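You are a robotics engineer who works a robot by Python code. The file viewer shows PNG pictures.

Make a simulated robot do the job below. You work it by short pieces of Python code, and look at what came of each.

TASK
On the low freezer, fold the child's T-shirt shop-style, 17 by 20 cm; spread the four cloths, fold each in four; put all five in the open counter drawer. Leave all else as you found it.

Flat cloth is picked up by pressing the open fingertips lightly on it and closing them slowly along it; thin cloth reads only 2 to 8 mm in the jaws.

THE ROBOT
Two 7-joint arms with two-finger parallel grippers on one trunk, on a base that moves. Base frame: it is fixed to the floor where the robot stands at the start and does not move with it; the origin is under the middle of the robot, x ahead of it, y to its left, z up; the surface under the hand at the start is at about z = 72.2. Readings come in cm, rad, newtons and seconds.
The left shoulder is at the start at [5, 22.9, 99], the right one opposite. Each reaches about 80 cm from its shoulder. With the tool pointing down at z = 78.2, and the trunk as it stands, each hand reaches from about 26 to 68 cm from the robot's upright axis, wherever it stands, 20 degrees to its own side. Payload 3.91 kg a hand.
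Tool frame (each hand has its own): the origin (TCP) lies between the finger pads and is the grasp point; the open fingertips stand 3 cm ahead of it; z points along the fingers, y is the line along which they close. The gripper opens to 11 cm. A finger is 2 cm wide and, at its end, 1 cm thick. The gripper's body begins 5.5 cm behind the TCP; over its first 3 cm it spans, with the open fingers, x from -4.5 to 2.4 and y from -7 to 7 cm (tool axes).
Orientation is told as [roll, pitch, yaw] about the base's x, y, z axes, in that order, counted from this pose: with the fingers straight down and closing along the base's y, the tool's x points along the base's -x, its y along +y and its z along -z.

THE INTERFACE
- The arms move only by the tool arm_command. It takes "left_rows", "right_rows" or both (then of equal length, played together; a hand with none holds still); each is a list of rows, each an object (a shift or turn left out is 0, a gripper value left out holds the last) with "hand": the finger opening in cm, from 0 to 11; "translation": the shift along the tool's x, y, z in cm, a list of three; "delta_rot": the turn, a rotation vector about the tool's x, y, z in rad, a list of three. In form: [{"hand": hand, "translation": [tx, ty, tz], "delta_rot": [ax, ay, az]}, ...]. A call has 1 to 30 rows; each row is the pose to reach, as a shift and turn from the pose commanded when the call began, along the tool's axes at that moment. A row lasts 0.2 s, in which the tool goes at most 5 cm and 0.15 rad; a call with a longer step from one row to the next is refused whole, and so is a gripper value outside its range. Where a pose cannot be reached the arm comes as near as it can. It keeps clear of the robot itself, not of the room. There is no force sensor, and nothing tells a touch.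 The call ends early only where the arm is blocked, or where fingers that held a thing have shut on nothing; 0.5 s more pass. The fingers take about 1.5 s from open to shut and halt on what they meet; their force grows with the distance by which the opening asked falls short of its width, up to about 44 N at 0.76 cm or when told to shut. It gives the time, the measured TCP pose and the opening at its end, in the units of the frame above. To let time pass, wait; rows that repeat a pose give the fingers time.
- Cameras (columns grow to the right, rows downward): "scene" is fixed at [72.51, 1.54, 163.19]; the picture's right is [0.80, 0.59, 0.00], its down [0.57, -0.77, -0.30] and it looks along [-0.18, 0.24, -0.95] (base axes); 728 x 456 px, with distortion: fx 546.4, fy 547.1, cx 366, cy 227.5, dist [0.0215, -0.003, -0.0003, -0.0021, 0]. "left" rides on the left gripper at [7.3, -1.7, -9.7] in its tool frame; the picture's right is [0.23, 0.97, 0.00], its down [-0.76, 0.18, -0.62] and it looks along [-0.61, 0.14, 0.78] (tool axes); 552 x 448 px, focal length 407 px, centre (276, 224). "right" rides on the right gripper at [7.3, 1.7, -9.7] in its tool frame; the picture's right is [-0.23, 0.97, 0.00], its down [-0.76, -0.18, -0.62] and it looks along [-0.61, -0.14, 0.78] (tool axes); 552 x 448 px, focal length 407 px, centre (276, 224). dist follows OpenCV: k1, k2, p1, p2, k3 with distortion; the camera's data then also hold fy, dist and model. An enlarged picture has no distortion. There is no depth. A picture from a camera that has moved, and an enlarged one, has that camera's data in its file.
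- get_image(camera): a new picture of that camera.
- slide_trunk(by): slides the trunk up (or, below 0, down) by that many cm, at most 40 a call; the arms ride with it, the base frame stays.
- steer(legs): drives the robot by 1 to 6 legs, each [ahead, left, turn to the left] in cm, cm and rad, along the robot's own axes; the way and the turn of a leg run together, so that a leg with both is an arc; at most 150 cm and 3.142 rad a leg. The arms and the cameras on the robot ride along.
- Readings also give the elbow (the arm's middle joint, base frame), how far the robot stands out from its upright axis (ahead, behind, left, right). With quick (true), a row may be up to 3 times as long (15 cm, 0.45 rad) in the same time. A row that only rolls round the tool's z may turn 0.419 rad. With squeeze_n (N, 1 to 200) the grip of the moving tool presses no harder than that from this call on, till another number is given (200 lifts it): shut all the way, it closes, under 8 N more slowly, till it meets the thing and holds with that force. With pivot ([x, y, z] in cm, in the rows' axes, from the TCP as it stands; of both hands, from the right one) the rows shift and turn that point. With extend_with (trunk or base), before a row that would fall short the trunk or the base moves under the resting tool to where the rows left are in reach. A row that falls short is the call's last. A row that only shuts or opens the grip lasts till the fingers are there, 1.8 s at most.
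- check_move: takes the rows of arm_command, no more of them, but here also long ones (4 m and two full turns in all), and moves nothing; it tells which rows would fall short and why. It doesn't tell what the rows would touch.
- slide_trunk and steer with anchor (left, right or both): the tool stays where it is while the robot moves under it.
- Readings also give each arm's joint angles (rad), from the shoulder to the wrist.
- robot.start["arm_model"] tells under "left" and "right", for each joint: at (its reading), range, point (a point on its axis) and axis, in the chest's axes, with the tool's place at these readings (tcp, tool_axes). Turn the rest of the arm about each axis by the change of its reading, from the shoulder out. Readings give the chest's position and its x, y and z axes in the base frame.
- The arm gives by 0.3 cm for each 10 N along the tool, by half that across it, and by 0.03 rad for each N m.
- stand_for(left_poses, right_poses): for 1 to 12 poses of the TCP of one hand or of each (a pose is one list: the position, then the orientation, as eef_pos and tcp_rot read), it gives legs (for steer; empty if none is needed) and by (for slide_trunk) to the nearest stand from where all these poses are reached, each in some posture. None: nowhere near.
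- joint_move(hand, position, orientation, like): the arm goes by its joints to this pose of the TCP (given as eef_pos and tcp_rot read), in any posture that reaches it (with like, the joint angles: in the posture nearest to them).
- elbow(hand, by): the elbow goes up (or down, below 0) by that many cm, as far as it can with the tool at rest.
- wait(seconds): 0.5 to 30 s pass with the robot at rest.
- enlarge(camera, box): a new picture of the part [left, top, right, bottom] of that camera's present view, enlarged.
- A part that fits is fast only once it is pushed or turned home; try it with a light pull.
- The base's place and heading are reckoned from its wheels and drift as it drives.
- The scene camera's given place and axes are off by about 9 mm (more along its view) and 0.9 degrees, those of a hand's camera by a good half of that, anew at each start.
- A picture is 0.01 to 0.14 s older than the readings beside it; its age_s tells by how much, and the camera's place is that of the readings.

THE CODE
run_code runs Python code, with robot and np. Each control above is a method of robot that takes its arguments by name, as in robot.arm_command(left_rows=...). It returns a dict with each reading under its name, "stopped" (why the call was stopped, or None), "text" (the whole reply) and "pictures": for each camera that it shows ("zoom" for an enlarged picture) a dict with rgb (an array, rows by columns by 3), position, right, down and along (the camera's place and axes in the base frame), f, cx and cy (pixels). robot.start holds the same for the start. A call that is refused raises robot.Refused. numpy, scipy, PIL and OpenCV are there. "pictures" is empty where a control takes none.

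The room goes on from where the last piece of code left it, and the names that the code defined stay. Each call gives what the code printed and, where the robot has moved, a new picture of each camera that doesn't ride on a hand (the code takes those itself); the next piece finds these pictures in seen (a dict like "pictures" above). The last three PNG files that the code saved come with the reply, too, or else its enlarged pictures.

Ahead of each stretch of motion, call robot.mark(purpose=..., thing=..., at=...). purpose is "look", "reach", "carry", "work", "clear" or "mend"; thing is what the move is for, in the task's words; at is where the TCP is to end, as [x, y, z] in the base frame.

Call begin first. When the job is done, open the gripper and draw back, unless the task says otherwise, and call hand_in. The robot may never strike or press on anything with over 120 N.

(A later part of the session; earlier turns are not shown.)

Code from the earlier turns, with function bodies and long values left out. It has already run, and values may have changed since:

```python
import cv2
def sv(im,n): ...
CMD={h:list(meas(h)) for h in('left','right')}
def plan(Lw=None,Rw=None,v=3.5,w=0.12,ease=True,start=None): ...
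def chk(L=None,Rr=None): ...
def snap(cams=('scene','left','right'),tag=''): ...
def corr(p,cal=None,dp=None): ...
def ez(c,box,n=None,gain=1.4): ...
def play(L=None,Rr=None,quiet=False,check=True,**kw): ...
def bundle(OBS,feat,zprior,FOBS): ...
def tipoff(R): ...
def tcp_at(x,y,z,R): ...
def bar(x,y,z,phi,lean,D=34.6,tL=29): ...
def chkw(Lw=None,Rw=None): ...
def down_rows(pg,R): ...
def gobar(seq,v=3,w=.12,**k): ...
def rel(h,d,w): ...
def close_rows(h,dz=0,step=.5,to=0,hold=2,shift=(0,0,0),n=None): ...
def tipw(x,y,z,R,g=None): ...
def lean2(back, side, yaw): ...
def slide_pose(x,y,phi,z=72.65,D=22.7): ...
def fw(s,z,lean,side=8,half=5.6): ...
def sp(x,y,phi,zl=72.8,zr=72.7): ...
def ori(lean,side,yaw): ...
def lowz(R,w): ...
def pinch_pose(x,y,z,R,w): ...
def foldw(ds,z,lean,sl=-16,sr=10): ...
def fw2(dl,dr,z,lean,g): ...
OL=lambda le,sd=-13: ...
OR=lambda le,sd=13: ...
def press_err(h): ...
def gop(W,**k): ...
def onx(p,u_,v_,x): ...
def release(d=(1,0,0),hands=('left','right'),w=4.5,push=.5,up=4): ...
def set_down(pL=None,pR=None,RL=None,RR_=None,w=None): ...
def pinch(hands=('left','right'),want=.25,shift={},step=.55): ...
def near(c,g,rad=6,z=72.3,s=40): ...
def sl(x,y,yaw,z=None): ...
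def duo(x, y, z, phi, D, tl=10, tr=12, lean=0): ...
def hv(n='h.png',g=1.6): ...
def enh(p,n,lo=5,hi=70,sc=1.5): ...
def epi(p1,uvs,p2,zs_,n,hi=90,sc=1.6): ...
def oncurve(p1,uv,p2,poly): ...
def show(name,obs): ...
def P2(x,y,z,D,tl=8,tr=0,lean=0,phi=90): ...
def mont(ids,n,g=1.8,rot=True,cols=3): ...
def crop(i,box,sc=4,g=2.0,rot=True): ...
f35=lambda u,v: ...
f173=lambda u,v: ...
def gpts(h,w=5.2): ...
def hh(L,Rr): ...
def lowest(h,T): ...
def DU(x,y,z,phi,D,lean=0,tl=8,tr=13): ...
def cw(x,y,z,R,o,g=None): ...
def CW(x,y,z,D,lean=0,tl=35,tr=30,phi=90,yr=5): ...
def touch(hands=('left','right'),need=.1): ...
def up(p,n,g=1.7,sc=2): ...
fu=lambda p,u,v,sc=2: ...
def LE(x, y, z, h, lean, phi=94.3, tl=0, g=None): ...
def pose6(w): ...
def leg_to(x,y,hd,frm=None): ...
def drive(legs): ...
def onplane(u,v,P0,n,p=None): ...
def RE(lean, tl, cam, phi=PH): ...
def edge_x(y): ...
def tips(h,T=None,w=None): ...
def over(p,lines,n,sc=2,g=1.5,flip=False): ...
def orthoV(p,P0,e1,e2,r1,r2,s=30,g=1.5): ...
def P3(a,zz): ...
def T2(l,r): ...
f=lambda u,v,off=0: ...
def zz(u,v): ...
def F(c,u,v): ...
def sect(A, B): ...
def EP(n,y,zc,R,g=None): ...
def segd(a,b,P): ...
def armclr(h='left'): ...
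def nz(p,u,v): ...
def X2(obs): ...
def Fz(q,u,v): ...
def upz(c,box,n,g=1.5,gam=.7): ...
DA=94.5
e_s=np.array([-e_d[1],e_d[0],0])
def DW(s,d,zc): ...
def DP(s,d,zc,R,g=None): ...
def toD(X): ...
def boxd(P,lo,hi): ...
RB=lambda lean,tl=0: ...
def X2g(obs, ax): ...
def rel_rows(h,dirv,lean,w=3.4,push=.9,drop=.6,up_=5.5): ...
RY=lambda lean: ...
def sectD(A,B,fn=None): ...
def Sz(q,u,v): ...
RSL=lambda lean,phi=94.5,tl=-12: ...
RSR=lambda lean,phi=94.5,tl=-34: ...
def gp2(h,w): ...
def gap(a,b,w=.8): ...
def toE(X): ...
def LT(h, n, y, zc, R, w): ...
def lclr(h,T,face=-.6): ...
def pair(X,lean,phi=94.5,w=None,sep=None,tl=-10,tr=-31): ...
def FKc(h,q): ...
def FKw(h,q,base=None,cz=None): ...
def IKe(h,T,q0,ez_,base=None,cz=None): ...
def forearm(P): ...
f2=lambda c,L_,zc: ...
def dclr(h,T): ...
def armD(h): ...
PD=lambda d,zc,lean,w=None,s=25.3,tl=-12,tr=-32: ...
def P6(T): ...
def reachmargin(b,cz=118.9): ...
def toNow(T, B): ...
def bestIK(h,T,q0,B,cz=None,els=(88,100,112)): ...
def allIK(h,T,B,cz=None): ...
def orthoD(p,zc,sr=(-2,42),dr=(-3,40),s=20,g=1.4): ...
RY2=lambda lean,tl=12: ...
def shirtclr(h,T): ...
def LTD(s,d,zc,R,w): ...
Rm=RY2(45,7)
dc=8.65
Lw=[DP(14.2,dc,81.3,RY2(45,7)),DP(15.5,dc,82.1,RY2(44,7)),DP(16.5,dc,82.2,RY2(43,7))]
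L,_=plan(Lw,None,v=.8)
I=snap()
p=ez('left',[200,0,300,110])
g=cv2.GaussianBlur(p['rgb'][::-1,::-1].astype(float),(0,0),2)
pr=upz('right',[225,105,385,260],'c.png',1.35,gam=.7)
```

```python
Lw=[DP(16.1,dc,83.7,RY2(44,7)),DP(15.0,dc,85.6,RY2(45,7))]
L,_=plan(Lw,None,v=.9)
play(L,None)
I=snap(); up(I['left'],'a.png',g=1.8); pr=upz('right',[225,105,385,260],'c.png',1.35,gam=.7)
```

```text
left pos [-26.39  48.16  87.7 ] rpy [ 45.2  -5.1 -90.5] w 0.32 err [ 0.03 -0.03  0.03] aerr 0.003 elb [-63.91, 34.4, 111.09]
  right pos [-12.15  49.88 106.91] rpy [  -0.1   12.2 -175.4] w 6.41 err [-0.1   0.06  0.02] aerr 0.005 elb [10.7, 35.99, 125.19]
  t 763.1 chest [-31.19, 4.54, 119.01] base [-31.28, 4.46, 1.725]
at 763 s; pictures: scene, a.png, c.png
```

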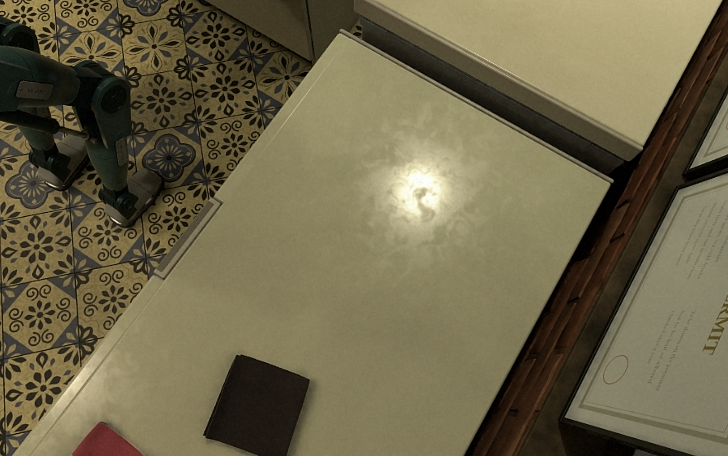

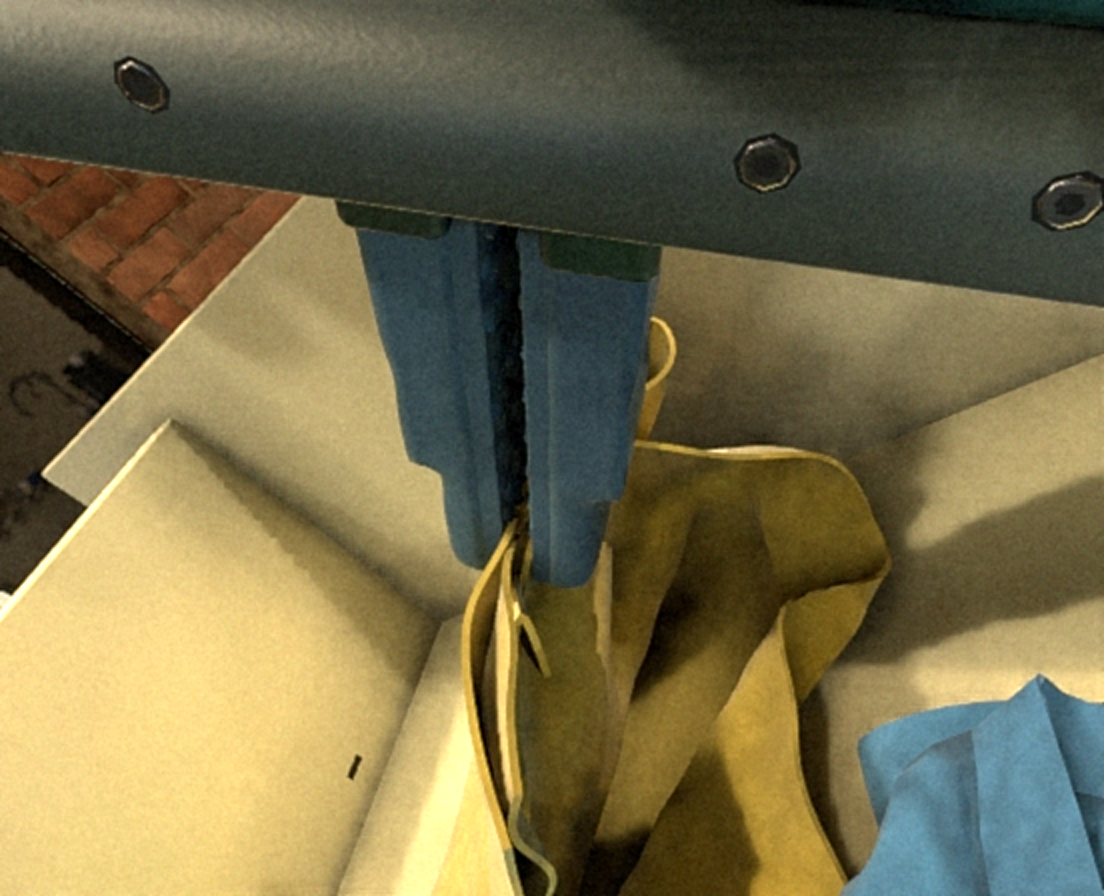

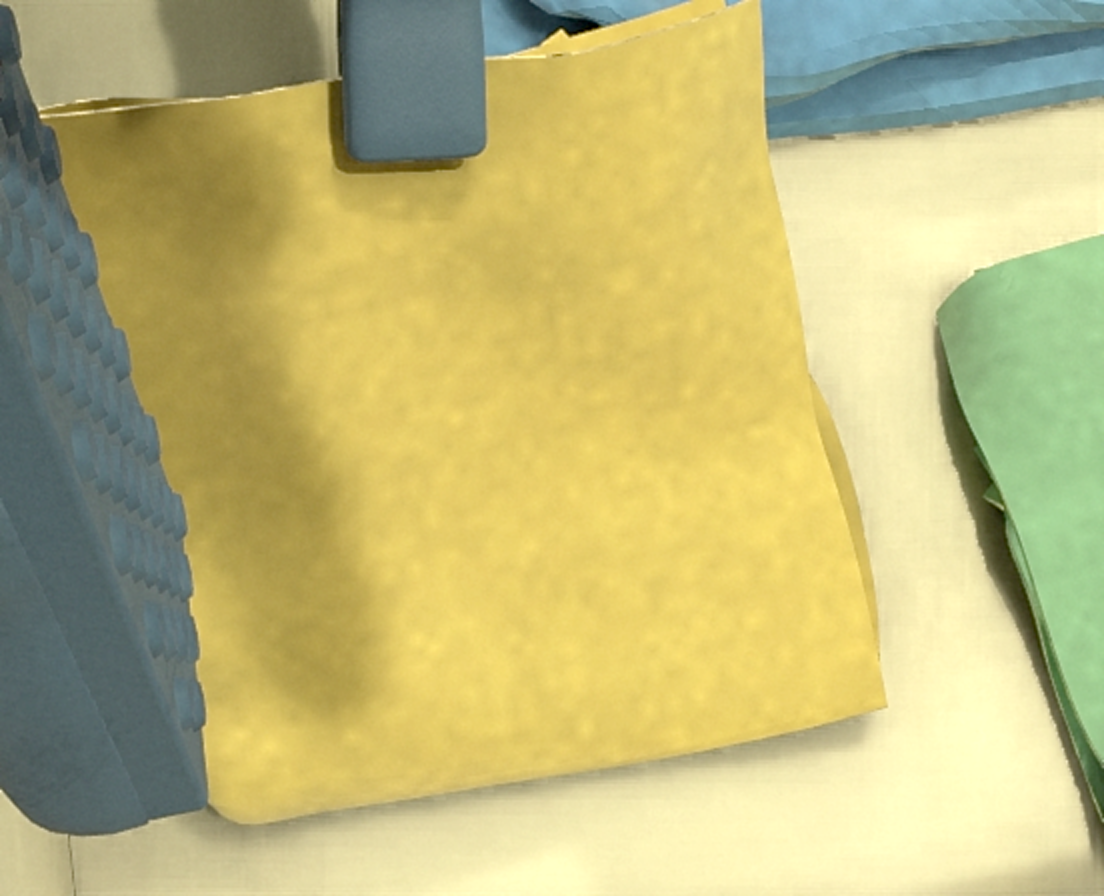

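```python
Lw=[DP(16.0,dc,83.8,RY2(46,7)),DP(16.3,dc,82.3,RY2(47,7)),DP(15.2,dc,81.7,RY2(47,7)),DP(13.6,dc,81.6,RY2(47,7))]
L,_=plan(Lw,None,v=.9); print(dclr('left',L).min(0),shirtclr('left',L))
play(L,None); print(armD('left'))
I=snap(); up(I['left'],'a.png',g=1.8); pr=upz('right',[225,85,385,240],'c.png',1.35,gam=.7)
```

```text
[ 4.3 12.3  4.1  9.8  2.7] [3.7 3.1 2.5 2.  1.4 0.9 0.7 0.7 0.7]
  left pos [-25.08  48.3   83.59] rpy [ 47.4  -4.9 -90.5] w 0.32 err [ 0.02  0.   -0.01] aerr 0.004 elb [-62.1, 33.8, 107.59]
  right pos [-12.15  49.89 106.91] rpy [  -0.1   12.2 -175.4] w 6.41 err [-0.1   0.07  0.02] aerr 0.005 elb [10.7, 35.99, 125.19]
  t 765.2 chest [-31.18, 4.54, 118.93] base [-31.28, 4.46, 1.725]
[10.1 30.1  8.9 18.5]
at 765 s; pictures: scene, a.png, c.png
```

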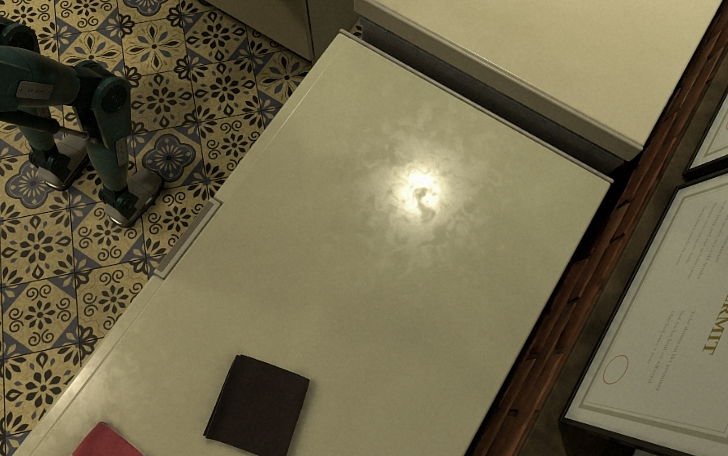

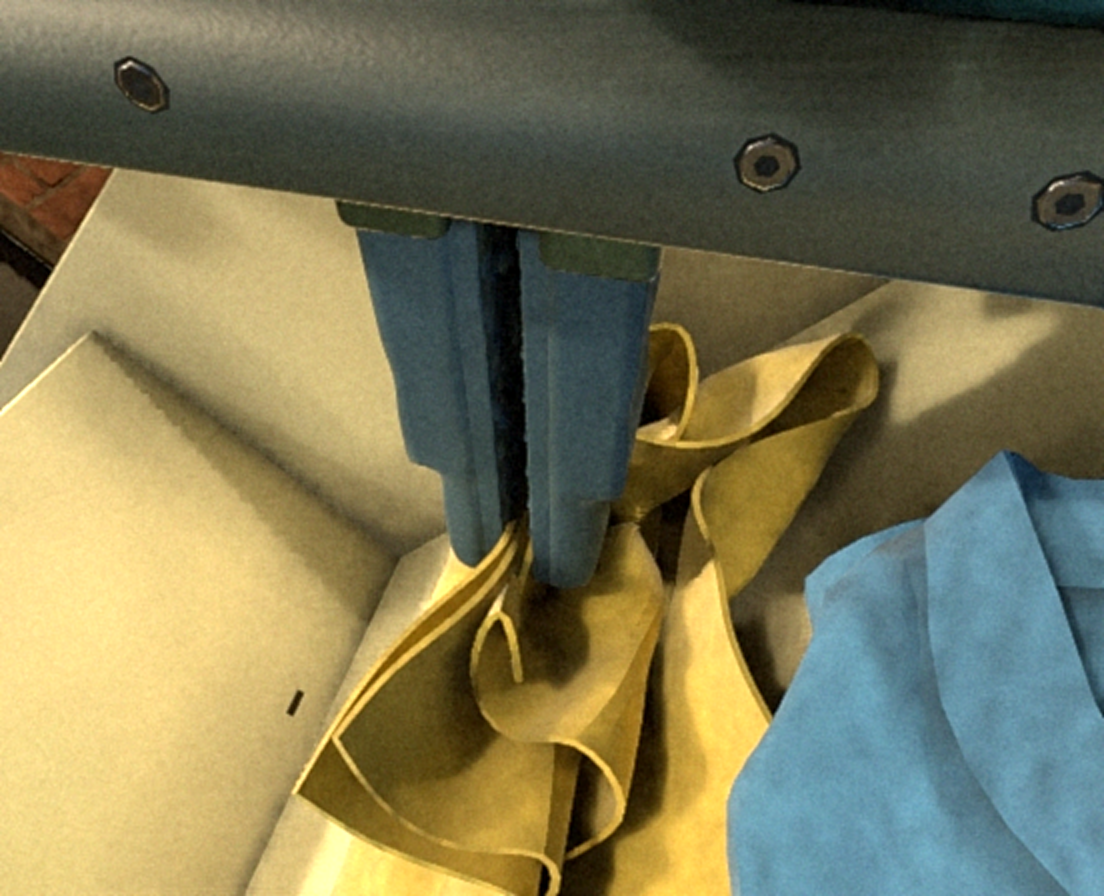

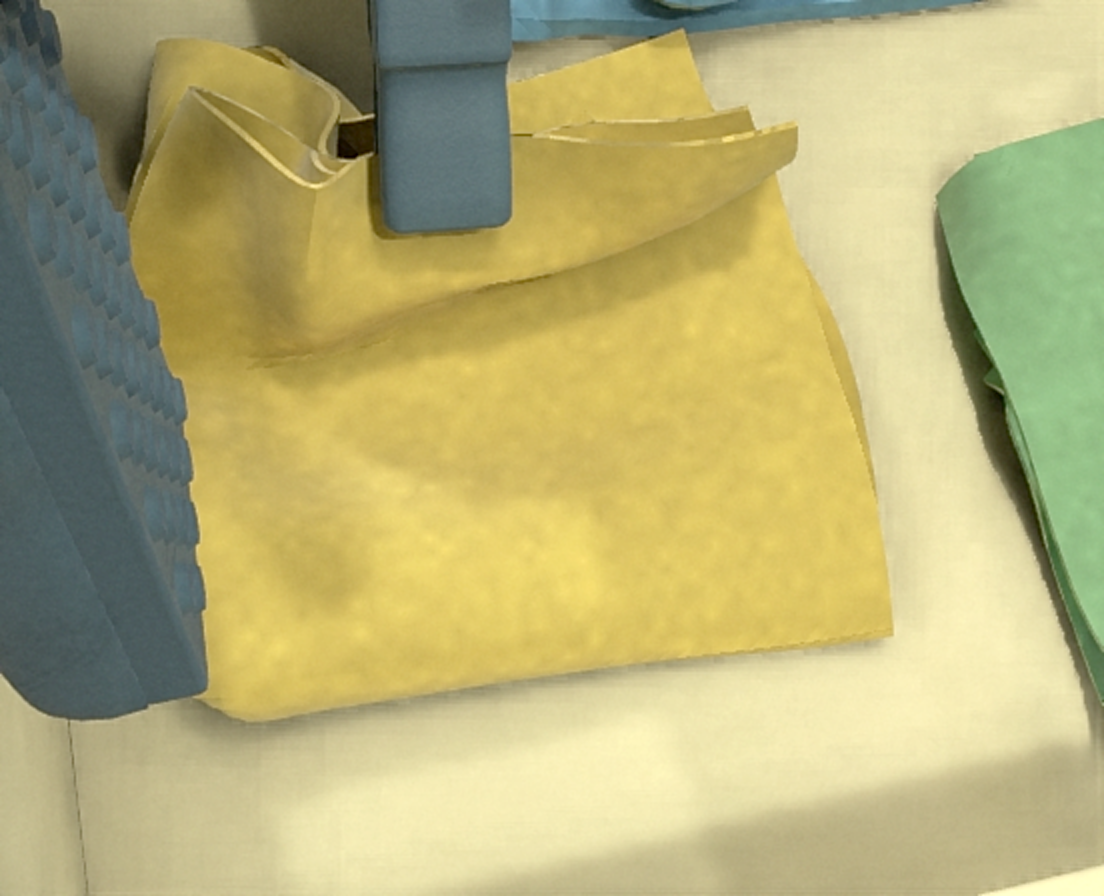

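```python
Lw=[DP(15.3,dc,81.8,RY2(46,7)),DP(16.7,dc,81.9,RY2(43,7)),DP(17.1,dc,81.0,RY2(39,7))]
L,_=plan(Lw,None,v=.9); print(dclr('left',L).min(0),shirtclr('left',L))
play(L,None); print(armD('left'))
I=snap(); up(I['left'],'a.png',g=1.8); pr=upz('right',[225,105,385,260],'c.png',1.35,gam=.7)
```

```text
[ 4.3 12.6  4.7  9.8  2.3] [0.8 0.9 1.2 1.4 1.  0.6]
  left pos [-28.33  48.02  83.22] rpy [ 39.2  -5.7 -89.7] w 0.32 err [-0.04 -0.03 -0.06] aerr 0.006 elb [-63.22, 34.5, 110.41]
  right pos [-12.15  49.89 106.92] rpy [  -0.1   12.2 -175.4] w 6.41 err [-0.1   0.07  0.03] aerr 0.005 elb [10.71, 35.91, 125.1]
  t 766.8 chest [-31.19, 4.54, 118.88] base [-31.28, 4.46, 1.725]
[11.5 31.7  9.8 18.5]
at 767 s; pictures: scene, a.png, c.png
```

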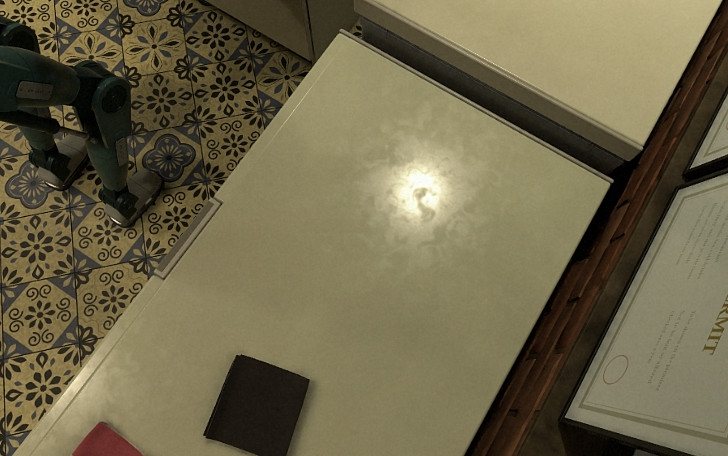

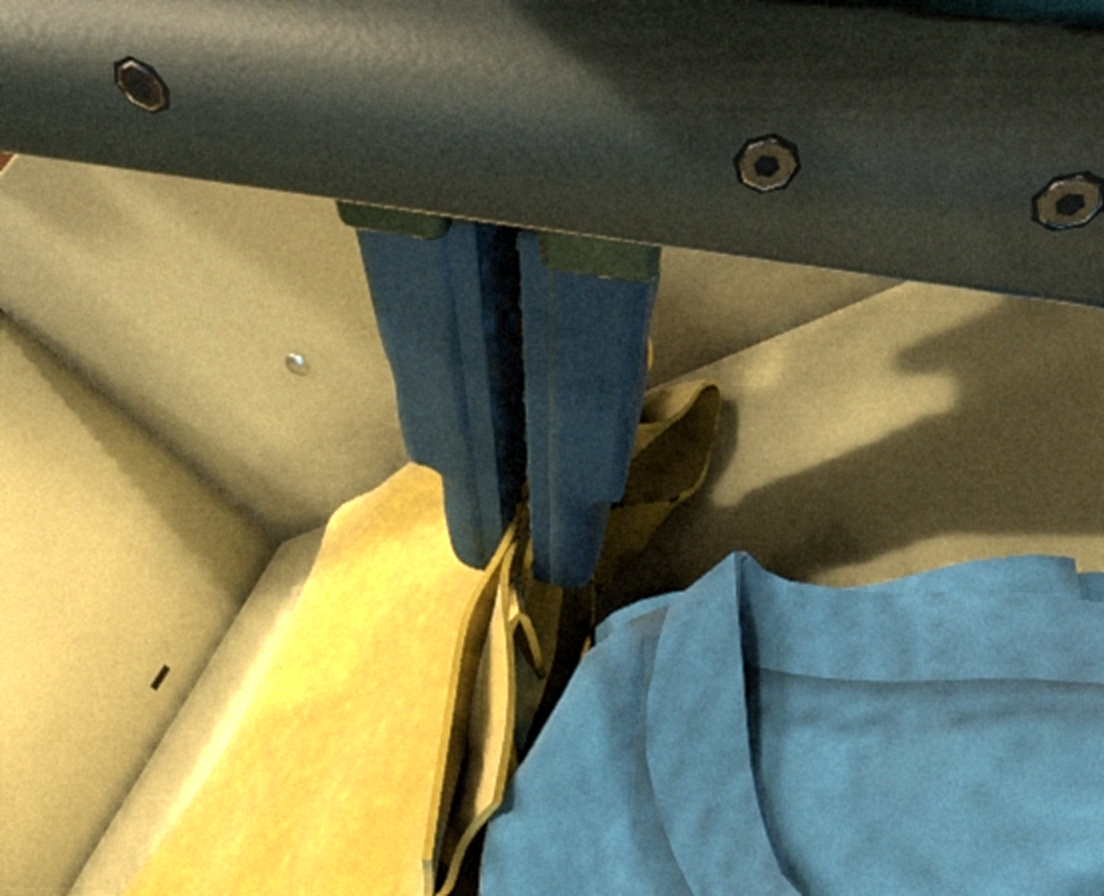

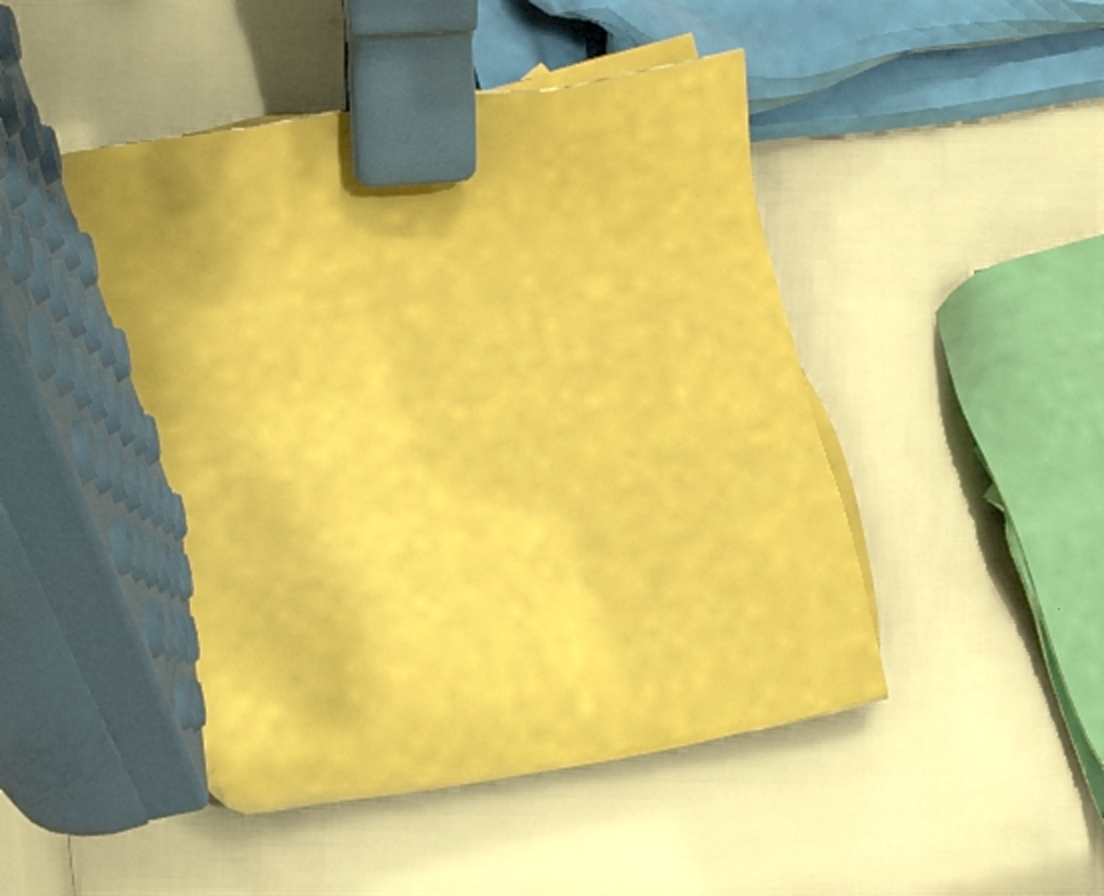

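```python
p,R=CMD['left']; c_,s_=np.cos(np.radians(39)),np.sin(np.radians(39)); Z=np.array([0,0,1.])
T=[(p+e_s*((w-.4)/2*c_+k)+Z*((w-.4)/2*s_+zz),R,w) for w,k,zz in((1.4,0,0),(2.6,.3,.1),(2.6,.8,.5),(2.6,1.1,1.6),(2.6,1.1,3.2))]
print(shirtclr('left',T),dclr('left',T).min(0))
play(T,None,quiet=True)
I=snap(); pr=upz('right',[225,105,385,260],'c.png',1.35,gam=.7)
RPz=RE(0,13,'L',DA+90)
Lw=[DP(16.5,10,87,RE(18,10,'L',DA+42),3.5),DP(11,10,85,RE(2,13,'L',DA+85),4),DP(9.6,9.2,82.5,RPz,4)]
Rw=[DP(0,9.5,106,RE(0,12,'R',DA+90)),DP(-2.5,9.5,108.5,RE(0,12,'R',DA+90)),DP(-3,9.5,109,RE(0,12,'R',DA+90))]
L,Rr=plan(Lw,Rw,v=2.6,w=.14); print(len(L),hh(L,Rr).min(),dclr('left',L).min(0),shirtclr('left',L).min())
print(dclr('left',[DP(5.3,8.6,78.9,RPz,4)]),hh([DP(5.3,8.6,78.9,RPz,4)],[Rr[-1]]))
```

```text
[0.7 0.8 1.2 1.9 2.7] [ 4.3 15.8  4.4  9.8  2.4]
14 9.7 [ 1.3  7.2  5.  10.   4.7] 2.9
[[ 0.7  2.7 19.6 14.2  1.1]] [9.5]
at 768 s; pictures: scene, c.png
```

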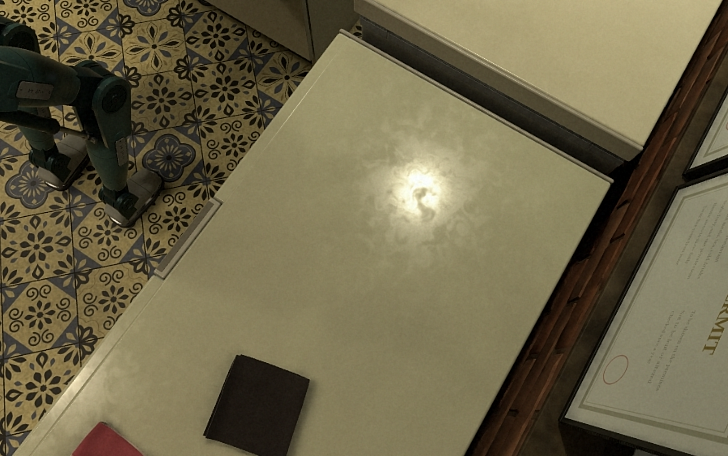

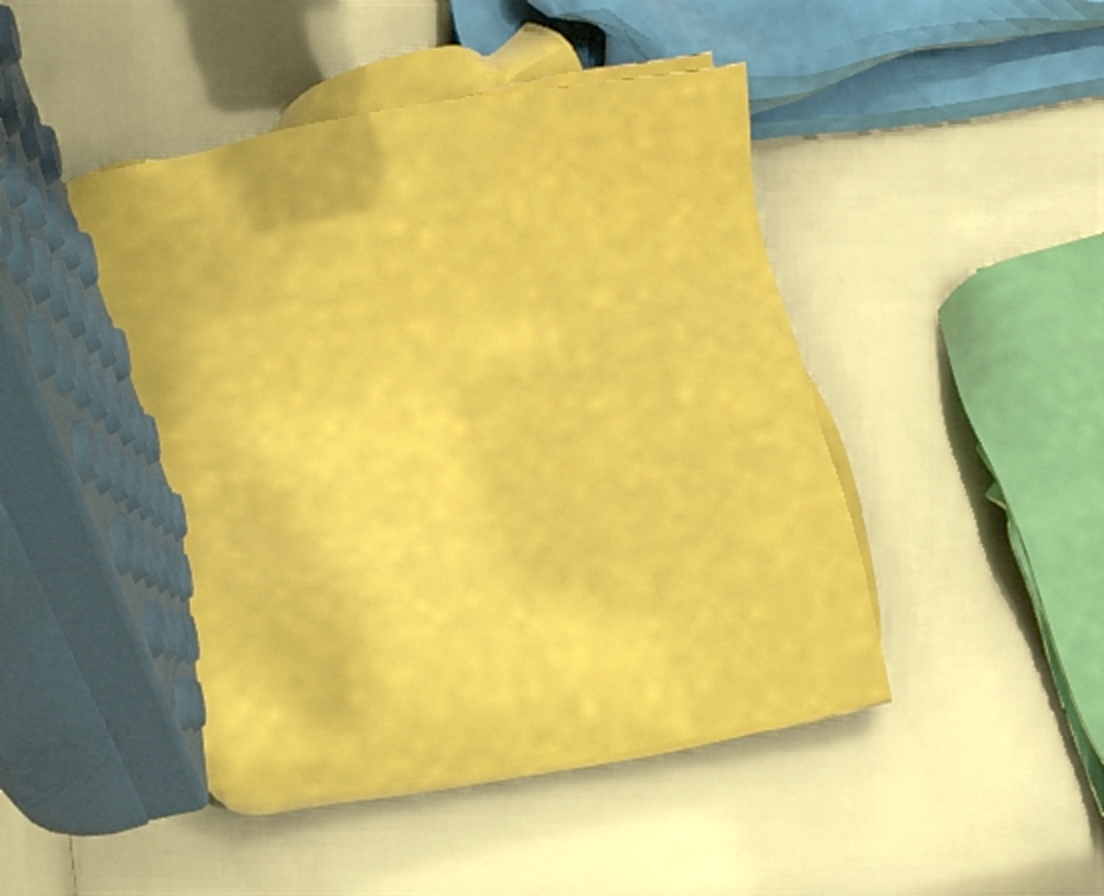

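```python
Lw=[DP(16.5,10.3,87,RE(18,10,'L',DA+42),3.2),DP(11,10.2,85,RE(2,13,'L',DA+85),3.4),DP(9.7,9.5,82.6,RPz,3.4)]
L,Rr=plan(Lw,Rw,v=2.6,w=.14); print(dclr('left',L).min(0))
play(L,Rr); print(armD('left'))
I=snap(); up(I['left'],'a.png',g=1.6); up(I['right'],'b.png',g=1.3)
cl,cr=corr(I['left']),corr(I['right'])
```

```text
[1.6 7.3 5.  9.9 4.8]
  left pos [-19.8   49.18  85.41] rpy [  0.  -12.7   4.7] w 3.22 err [-0.02 -0.03 -0.06] aerr 0.007 elb [-48.49, 36.19, 115.8]
  right pos [ -7.12  50.22 111.94] rpy [  -0.1   12.1 -175.4] w 6.41 err [-0.05  0.01  0.05] aerr 0.004 elb [13.4, 33.01, 126.09]
  t 771.6 chest [-31.2, 4.52, 118.89] base [-31.28, 4.46, 1.725]
[14.8 19.9 22.1 21.8]
at 772 s; pictures: scene, a.png, b.png
```

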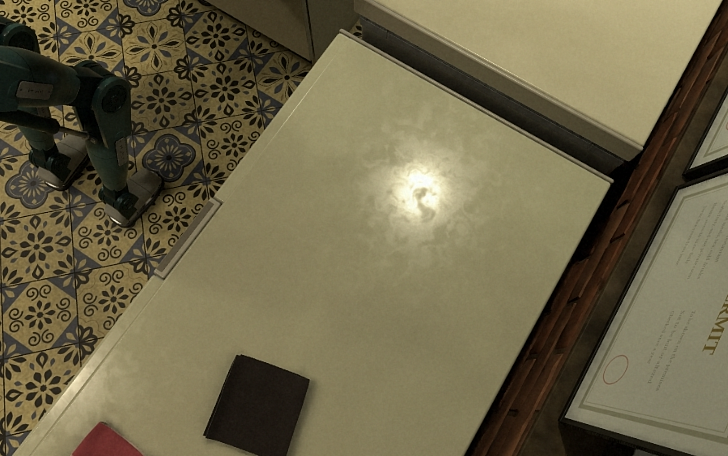

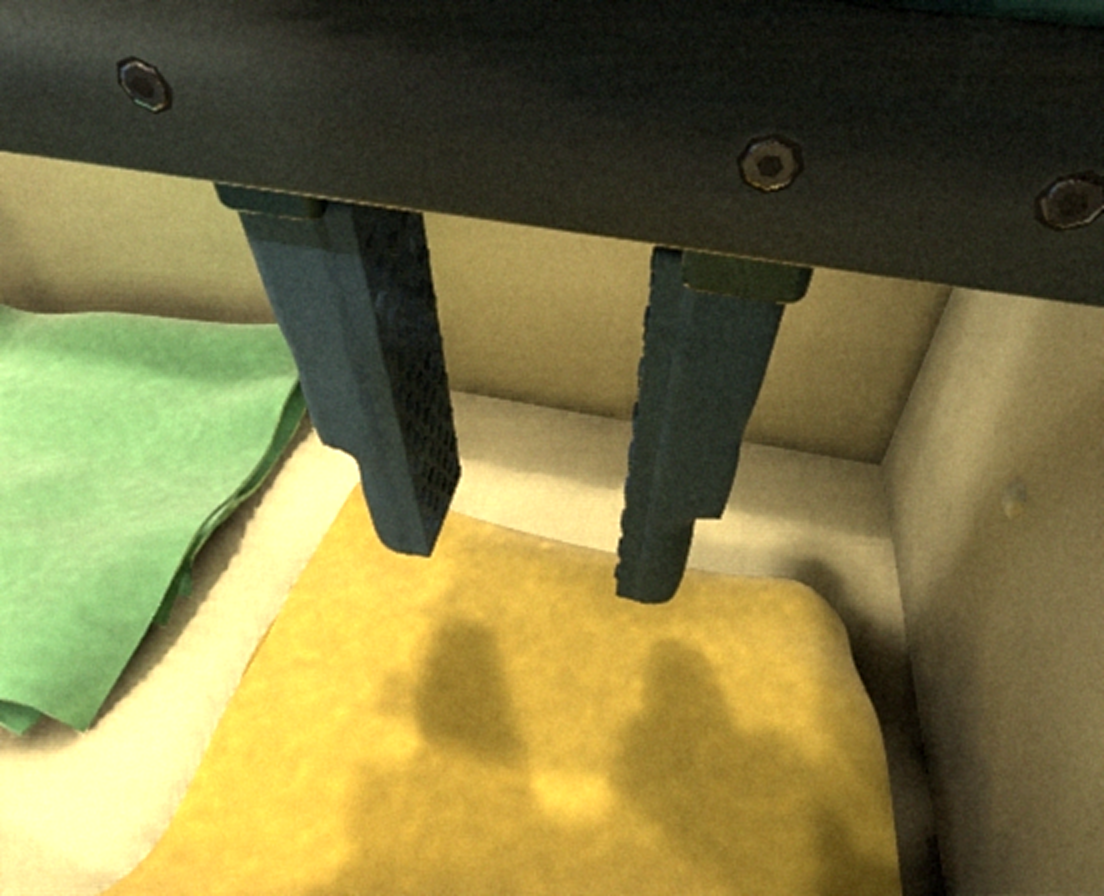

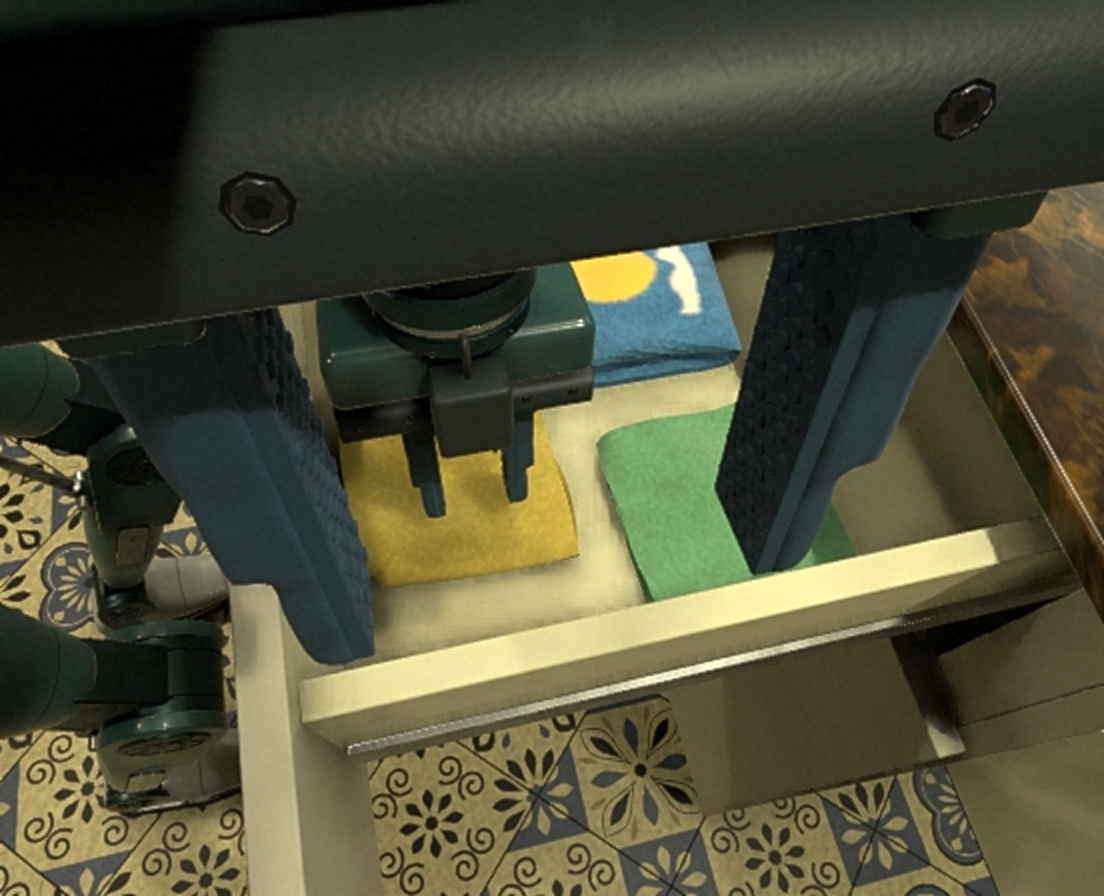

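```python
print('spine',f2(cl,((450,512),(615,553),(800,582)),79.6),f2(cr,((578,555),(385,586)),79.2))
ps,pd_=9.3,9.5
play([DP(9.55,pd_,81.4,RPz),DP(9.4,pd_,80.2,RPz),DP(ps,pd_,79.5,RPz),DP(ps,pd_,79.15,RPz)],None,quiet=True); zc=79.15; print(press_err('left'))
while press_err('left')<.11 and zc>78.3:
    zc-=.25; play([DP(ps,pd_,zc,RPz)],None,quiet=True); print(zc,press_err('left'))
I=snap(); up(I['left'],'a.png',g=1.6); Ia=I
play([DP(ps-a,pd_,zc,RPz) for a in(.25,.75,1.25,1.6)],None); print(press_err('left'))
I=snap(); up(I['left'],'b.png',g=1.6); pr=upz('right',[225,130,385,270],'c.png',1.35,gam=.7)
```

```text
spine [[6.83, 12.12], [7.09, 8.1], [6.86, 3.96]] [[6.7, 14.74], [7.13, 3.99]]
-0.05439169111645015
78.9 0.005608308883552127
78.65 0.17560830888355383
  left pos [-17.82  49.42  81.69] rpy [  0.1 -12.7   4.6] w 3.22 err [-0.04  0.06  0.17] aerr 0.006 elb [-46.0, 34.7, 111.19]
  right pos [ -7.15  50.2  111.97] rpy [  -0.2   12.1 -175.4] w 6.41 err [-0.08 -0.01  0.08] aerr 0.005 elb [13.41, 33.0, 125.99]
  t 775.0 chest [-31.2, 4.48, 118.87] base [-31.28, 4.46, 1.725]
0.16560830888354872
at 775 s; pictures: scene, a.png, b.png, c.png
```

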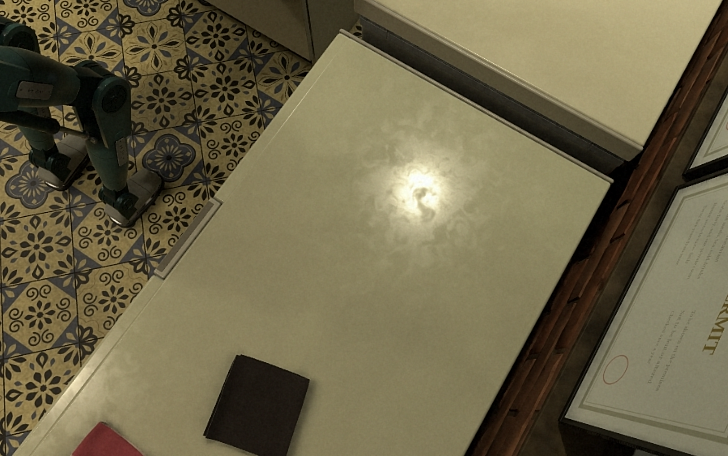

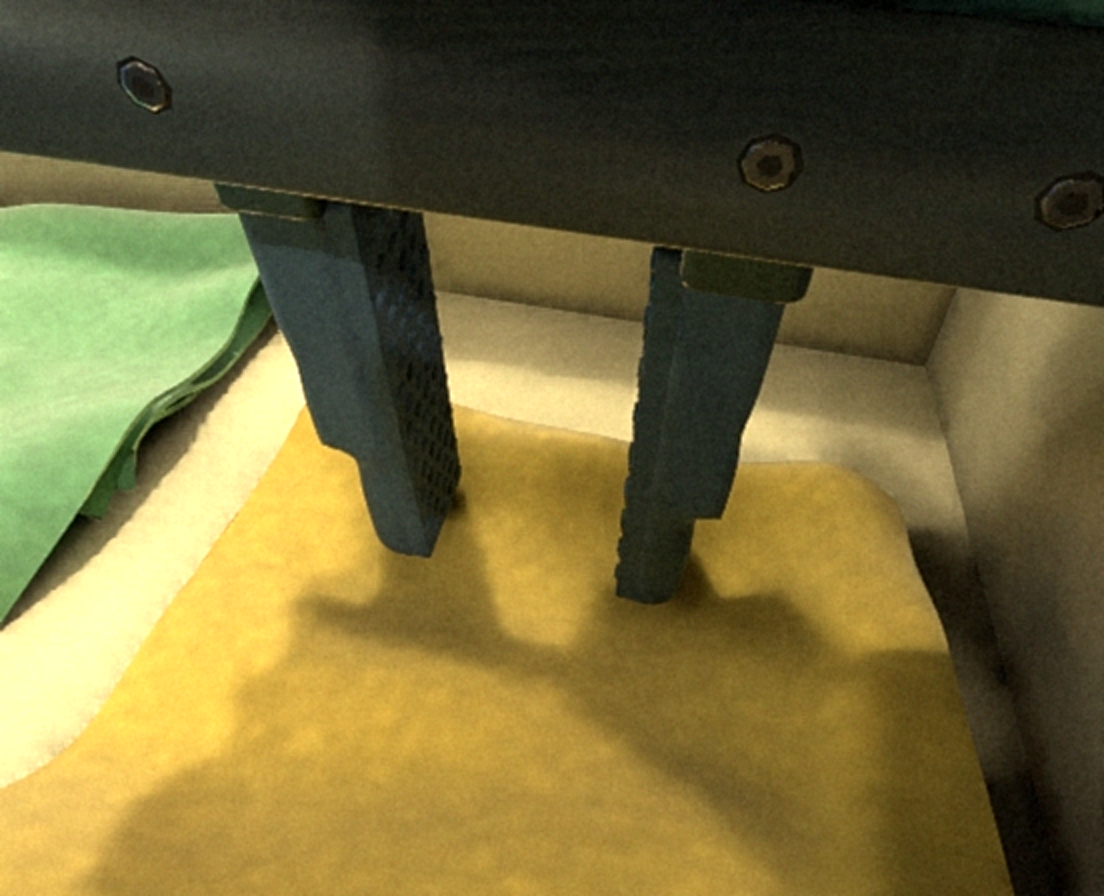

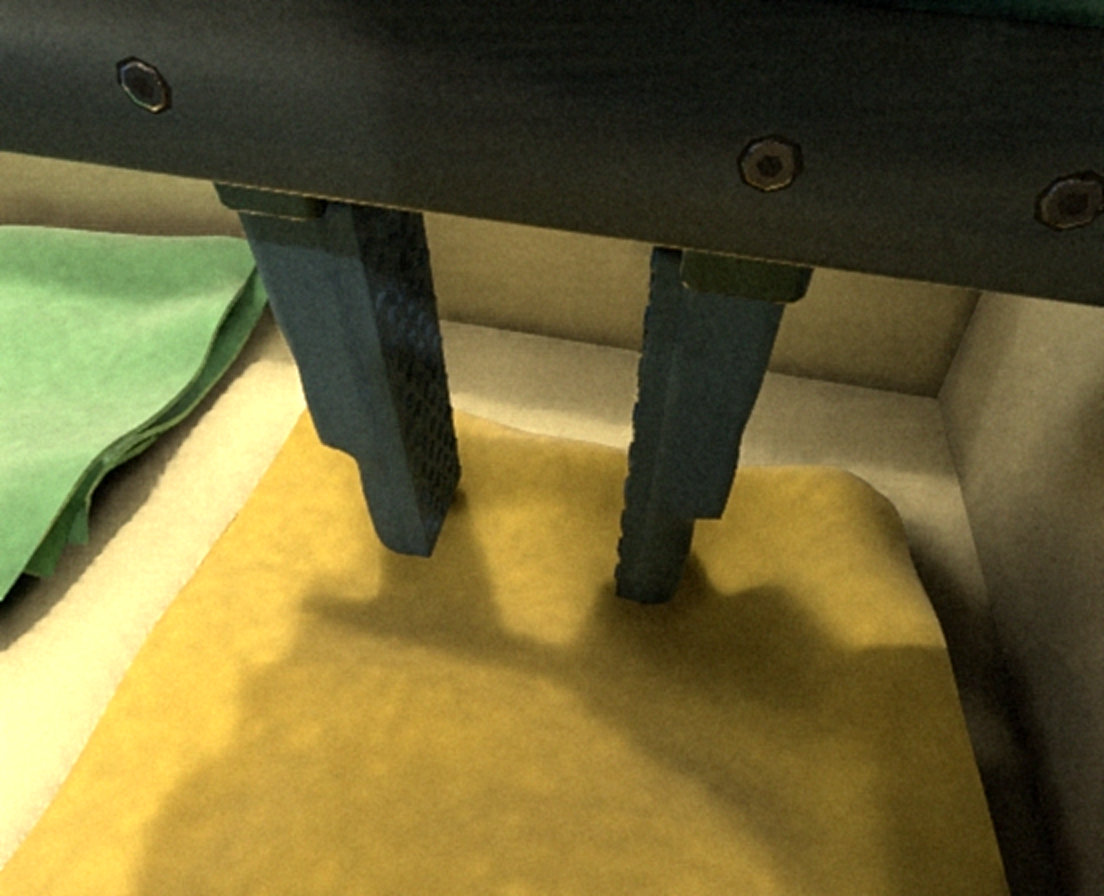

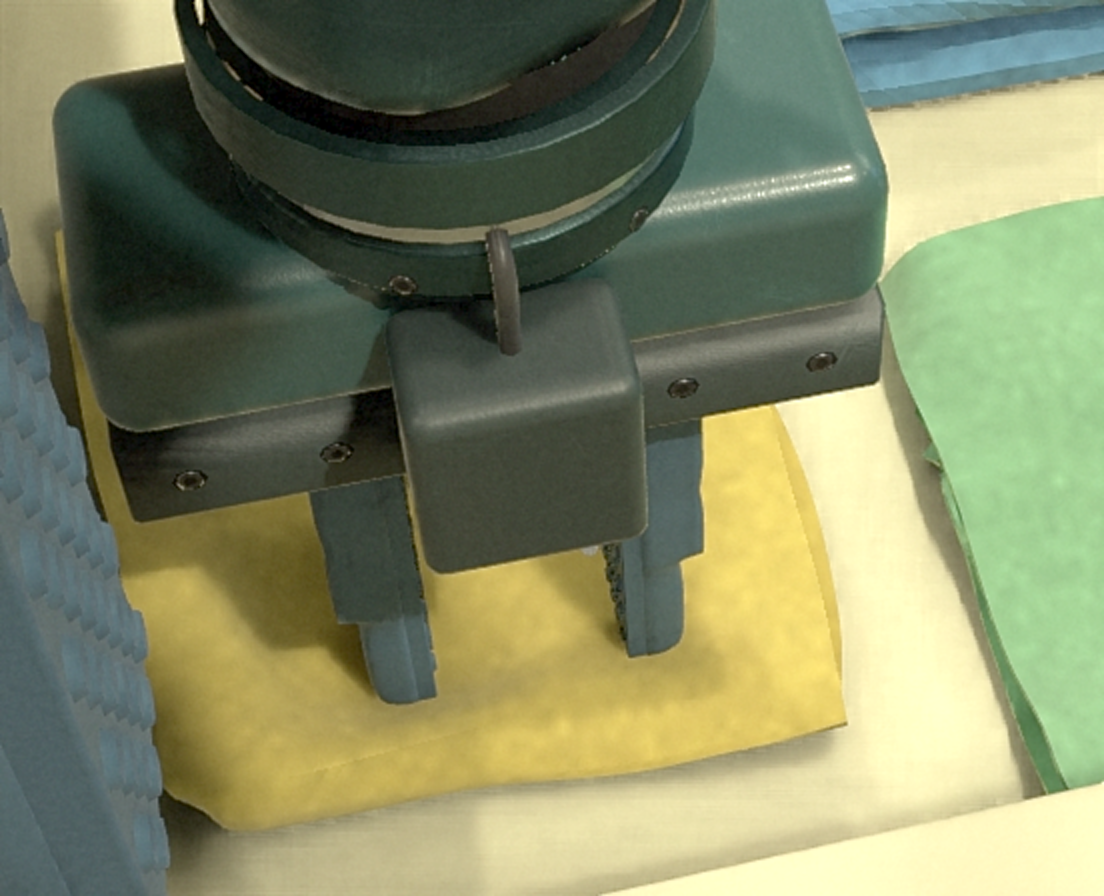

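```python
T=[DP(ps-1.6-a,pd_,zc,RPz) for a in(.3,.9,1.6,2.3,2.7)]; print(dclr('left',T).min(0))
play(T,None,quiet=True); print(press_err('left'))
Lw=[DP(5.2,pd_,81.5,RPz,3.4),DP(10,10.2,86,RE(0,13,'L',DA+90),5),DP(21,11,89,RE(0,13,'L',DA+90),6.5)]
L,_=plan(Lw,None,v=2.8); print(dclr('left',L).min(0),hh(L,None).min())
play(L,None)
I=snap(); up(I['left'],'a.png',g=1.4); pr=upz('right',[225,110,385,260],'c.png',1.35,gam=.7)
```

```text
[ 1.6  2.4 17.5 13.3  0.8]
Traceback (most recent call last):
  File "code314", line 2, in <module>
    play(T,None,quiet=True); print(press_err('left'))
    ~~~~^^^^^^^^^^^^^^^^^^^
  File "code14", line 8, in play
    if 'every row is in reach' not in t: raise RuntimeError(t)
                                         ^^^^^^^^^^^^^^^^^^^^^
RuntimeError: left hand would fall short: row 4, 5 (row 4: joint 2 at its end (1 is at the shoulder); short by 0.7 cm and 0.0 rad; the last pose is in reach with the trunk moved by -10.0 cm; with extend_with the robot looks for a place from which the rows are in reach)
at 775 s; pictures: scene
```

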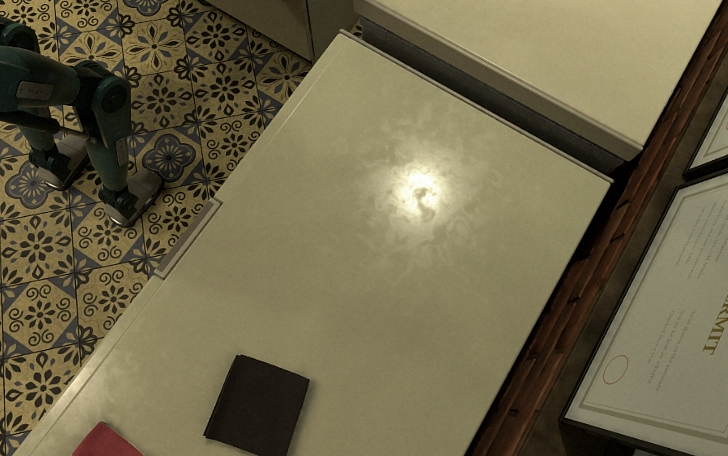

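```python
def slp(a,tl): return DP(ps-1.6-a,pd_,zc+np.sin(np.radians(tl))-np.sin(np.radians(13)),RE(0,tl,'L',DA+90))
T=[slp(a,tl) for a,tl in((.3,14),(.9,15.5),(1.6,17.5),(2.3,19.5),(2.7,20.5))]; print(dclr('left',T).min(0),chk(T,None))
play(T,None,quiet=True); print(press_err('left'))
Lw=[DP(5.5,pd_,81.5,RE(0,20,'L',DA+90),3.4),DP(10.5,10.2,86,RE(0,17,'L',DA+90),5),DP(21,11,89,RE(0,13,'L',DA+90),6.5)]
L,_=plan(Lw,None,v=2.8); print(dclr('left',L).min(0),hh(L,None).min())
play(L,None)
I=snap(); up(I['left'],'a.png',g=1.4); pr=upz('right',[225,110,385,260],'c.png',1.35,gam=.7)
```

```text
[ 1.6  3.6 17.2 13.3  0.8] every row is in reach
0.18156071480161984
[ 1.6  3.7  9.2 11.8  1.8] 10.1
  left pos [-31.17  49.77  91.86] rpy [  0.1 -13.    4.7] w 6.34 err [-0.01 -0.05 -0.01] aerr 0.004 elb [-61.11, 36.3, 119.01]
  right pos [ -7.11  50.23 111.94] rpy [  -0.1   12.1 -175.4] w 6.41 err [-0.04  0.02  0.05] aerr 0.004 elb [13.41, 33.0, 126.21]
  t 778.6 chest [-31.19, 4.54, 119.08] base [-31.28, 4.46, 1.725]
at 779 s; pictures: scene, a.png, c.png
```

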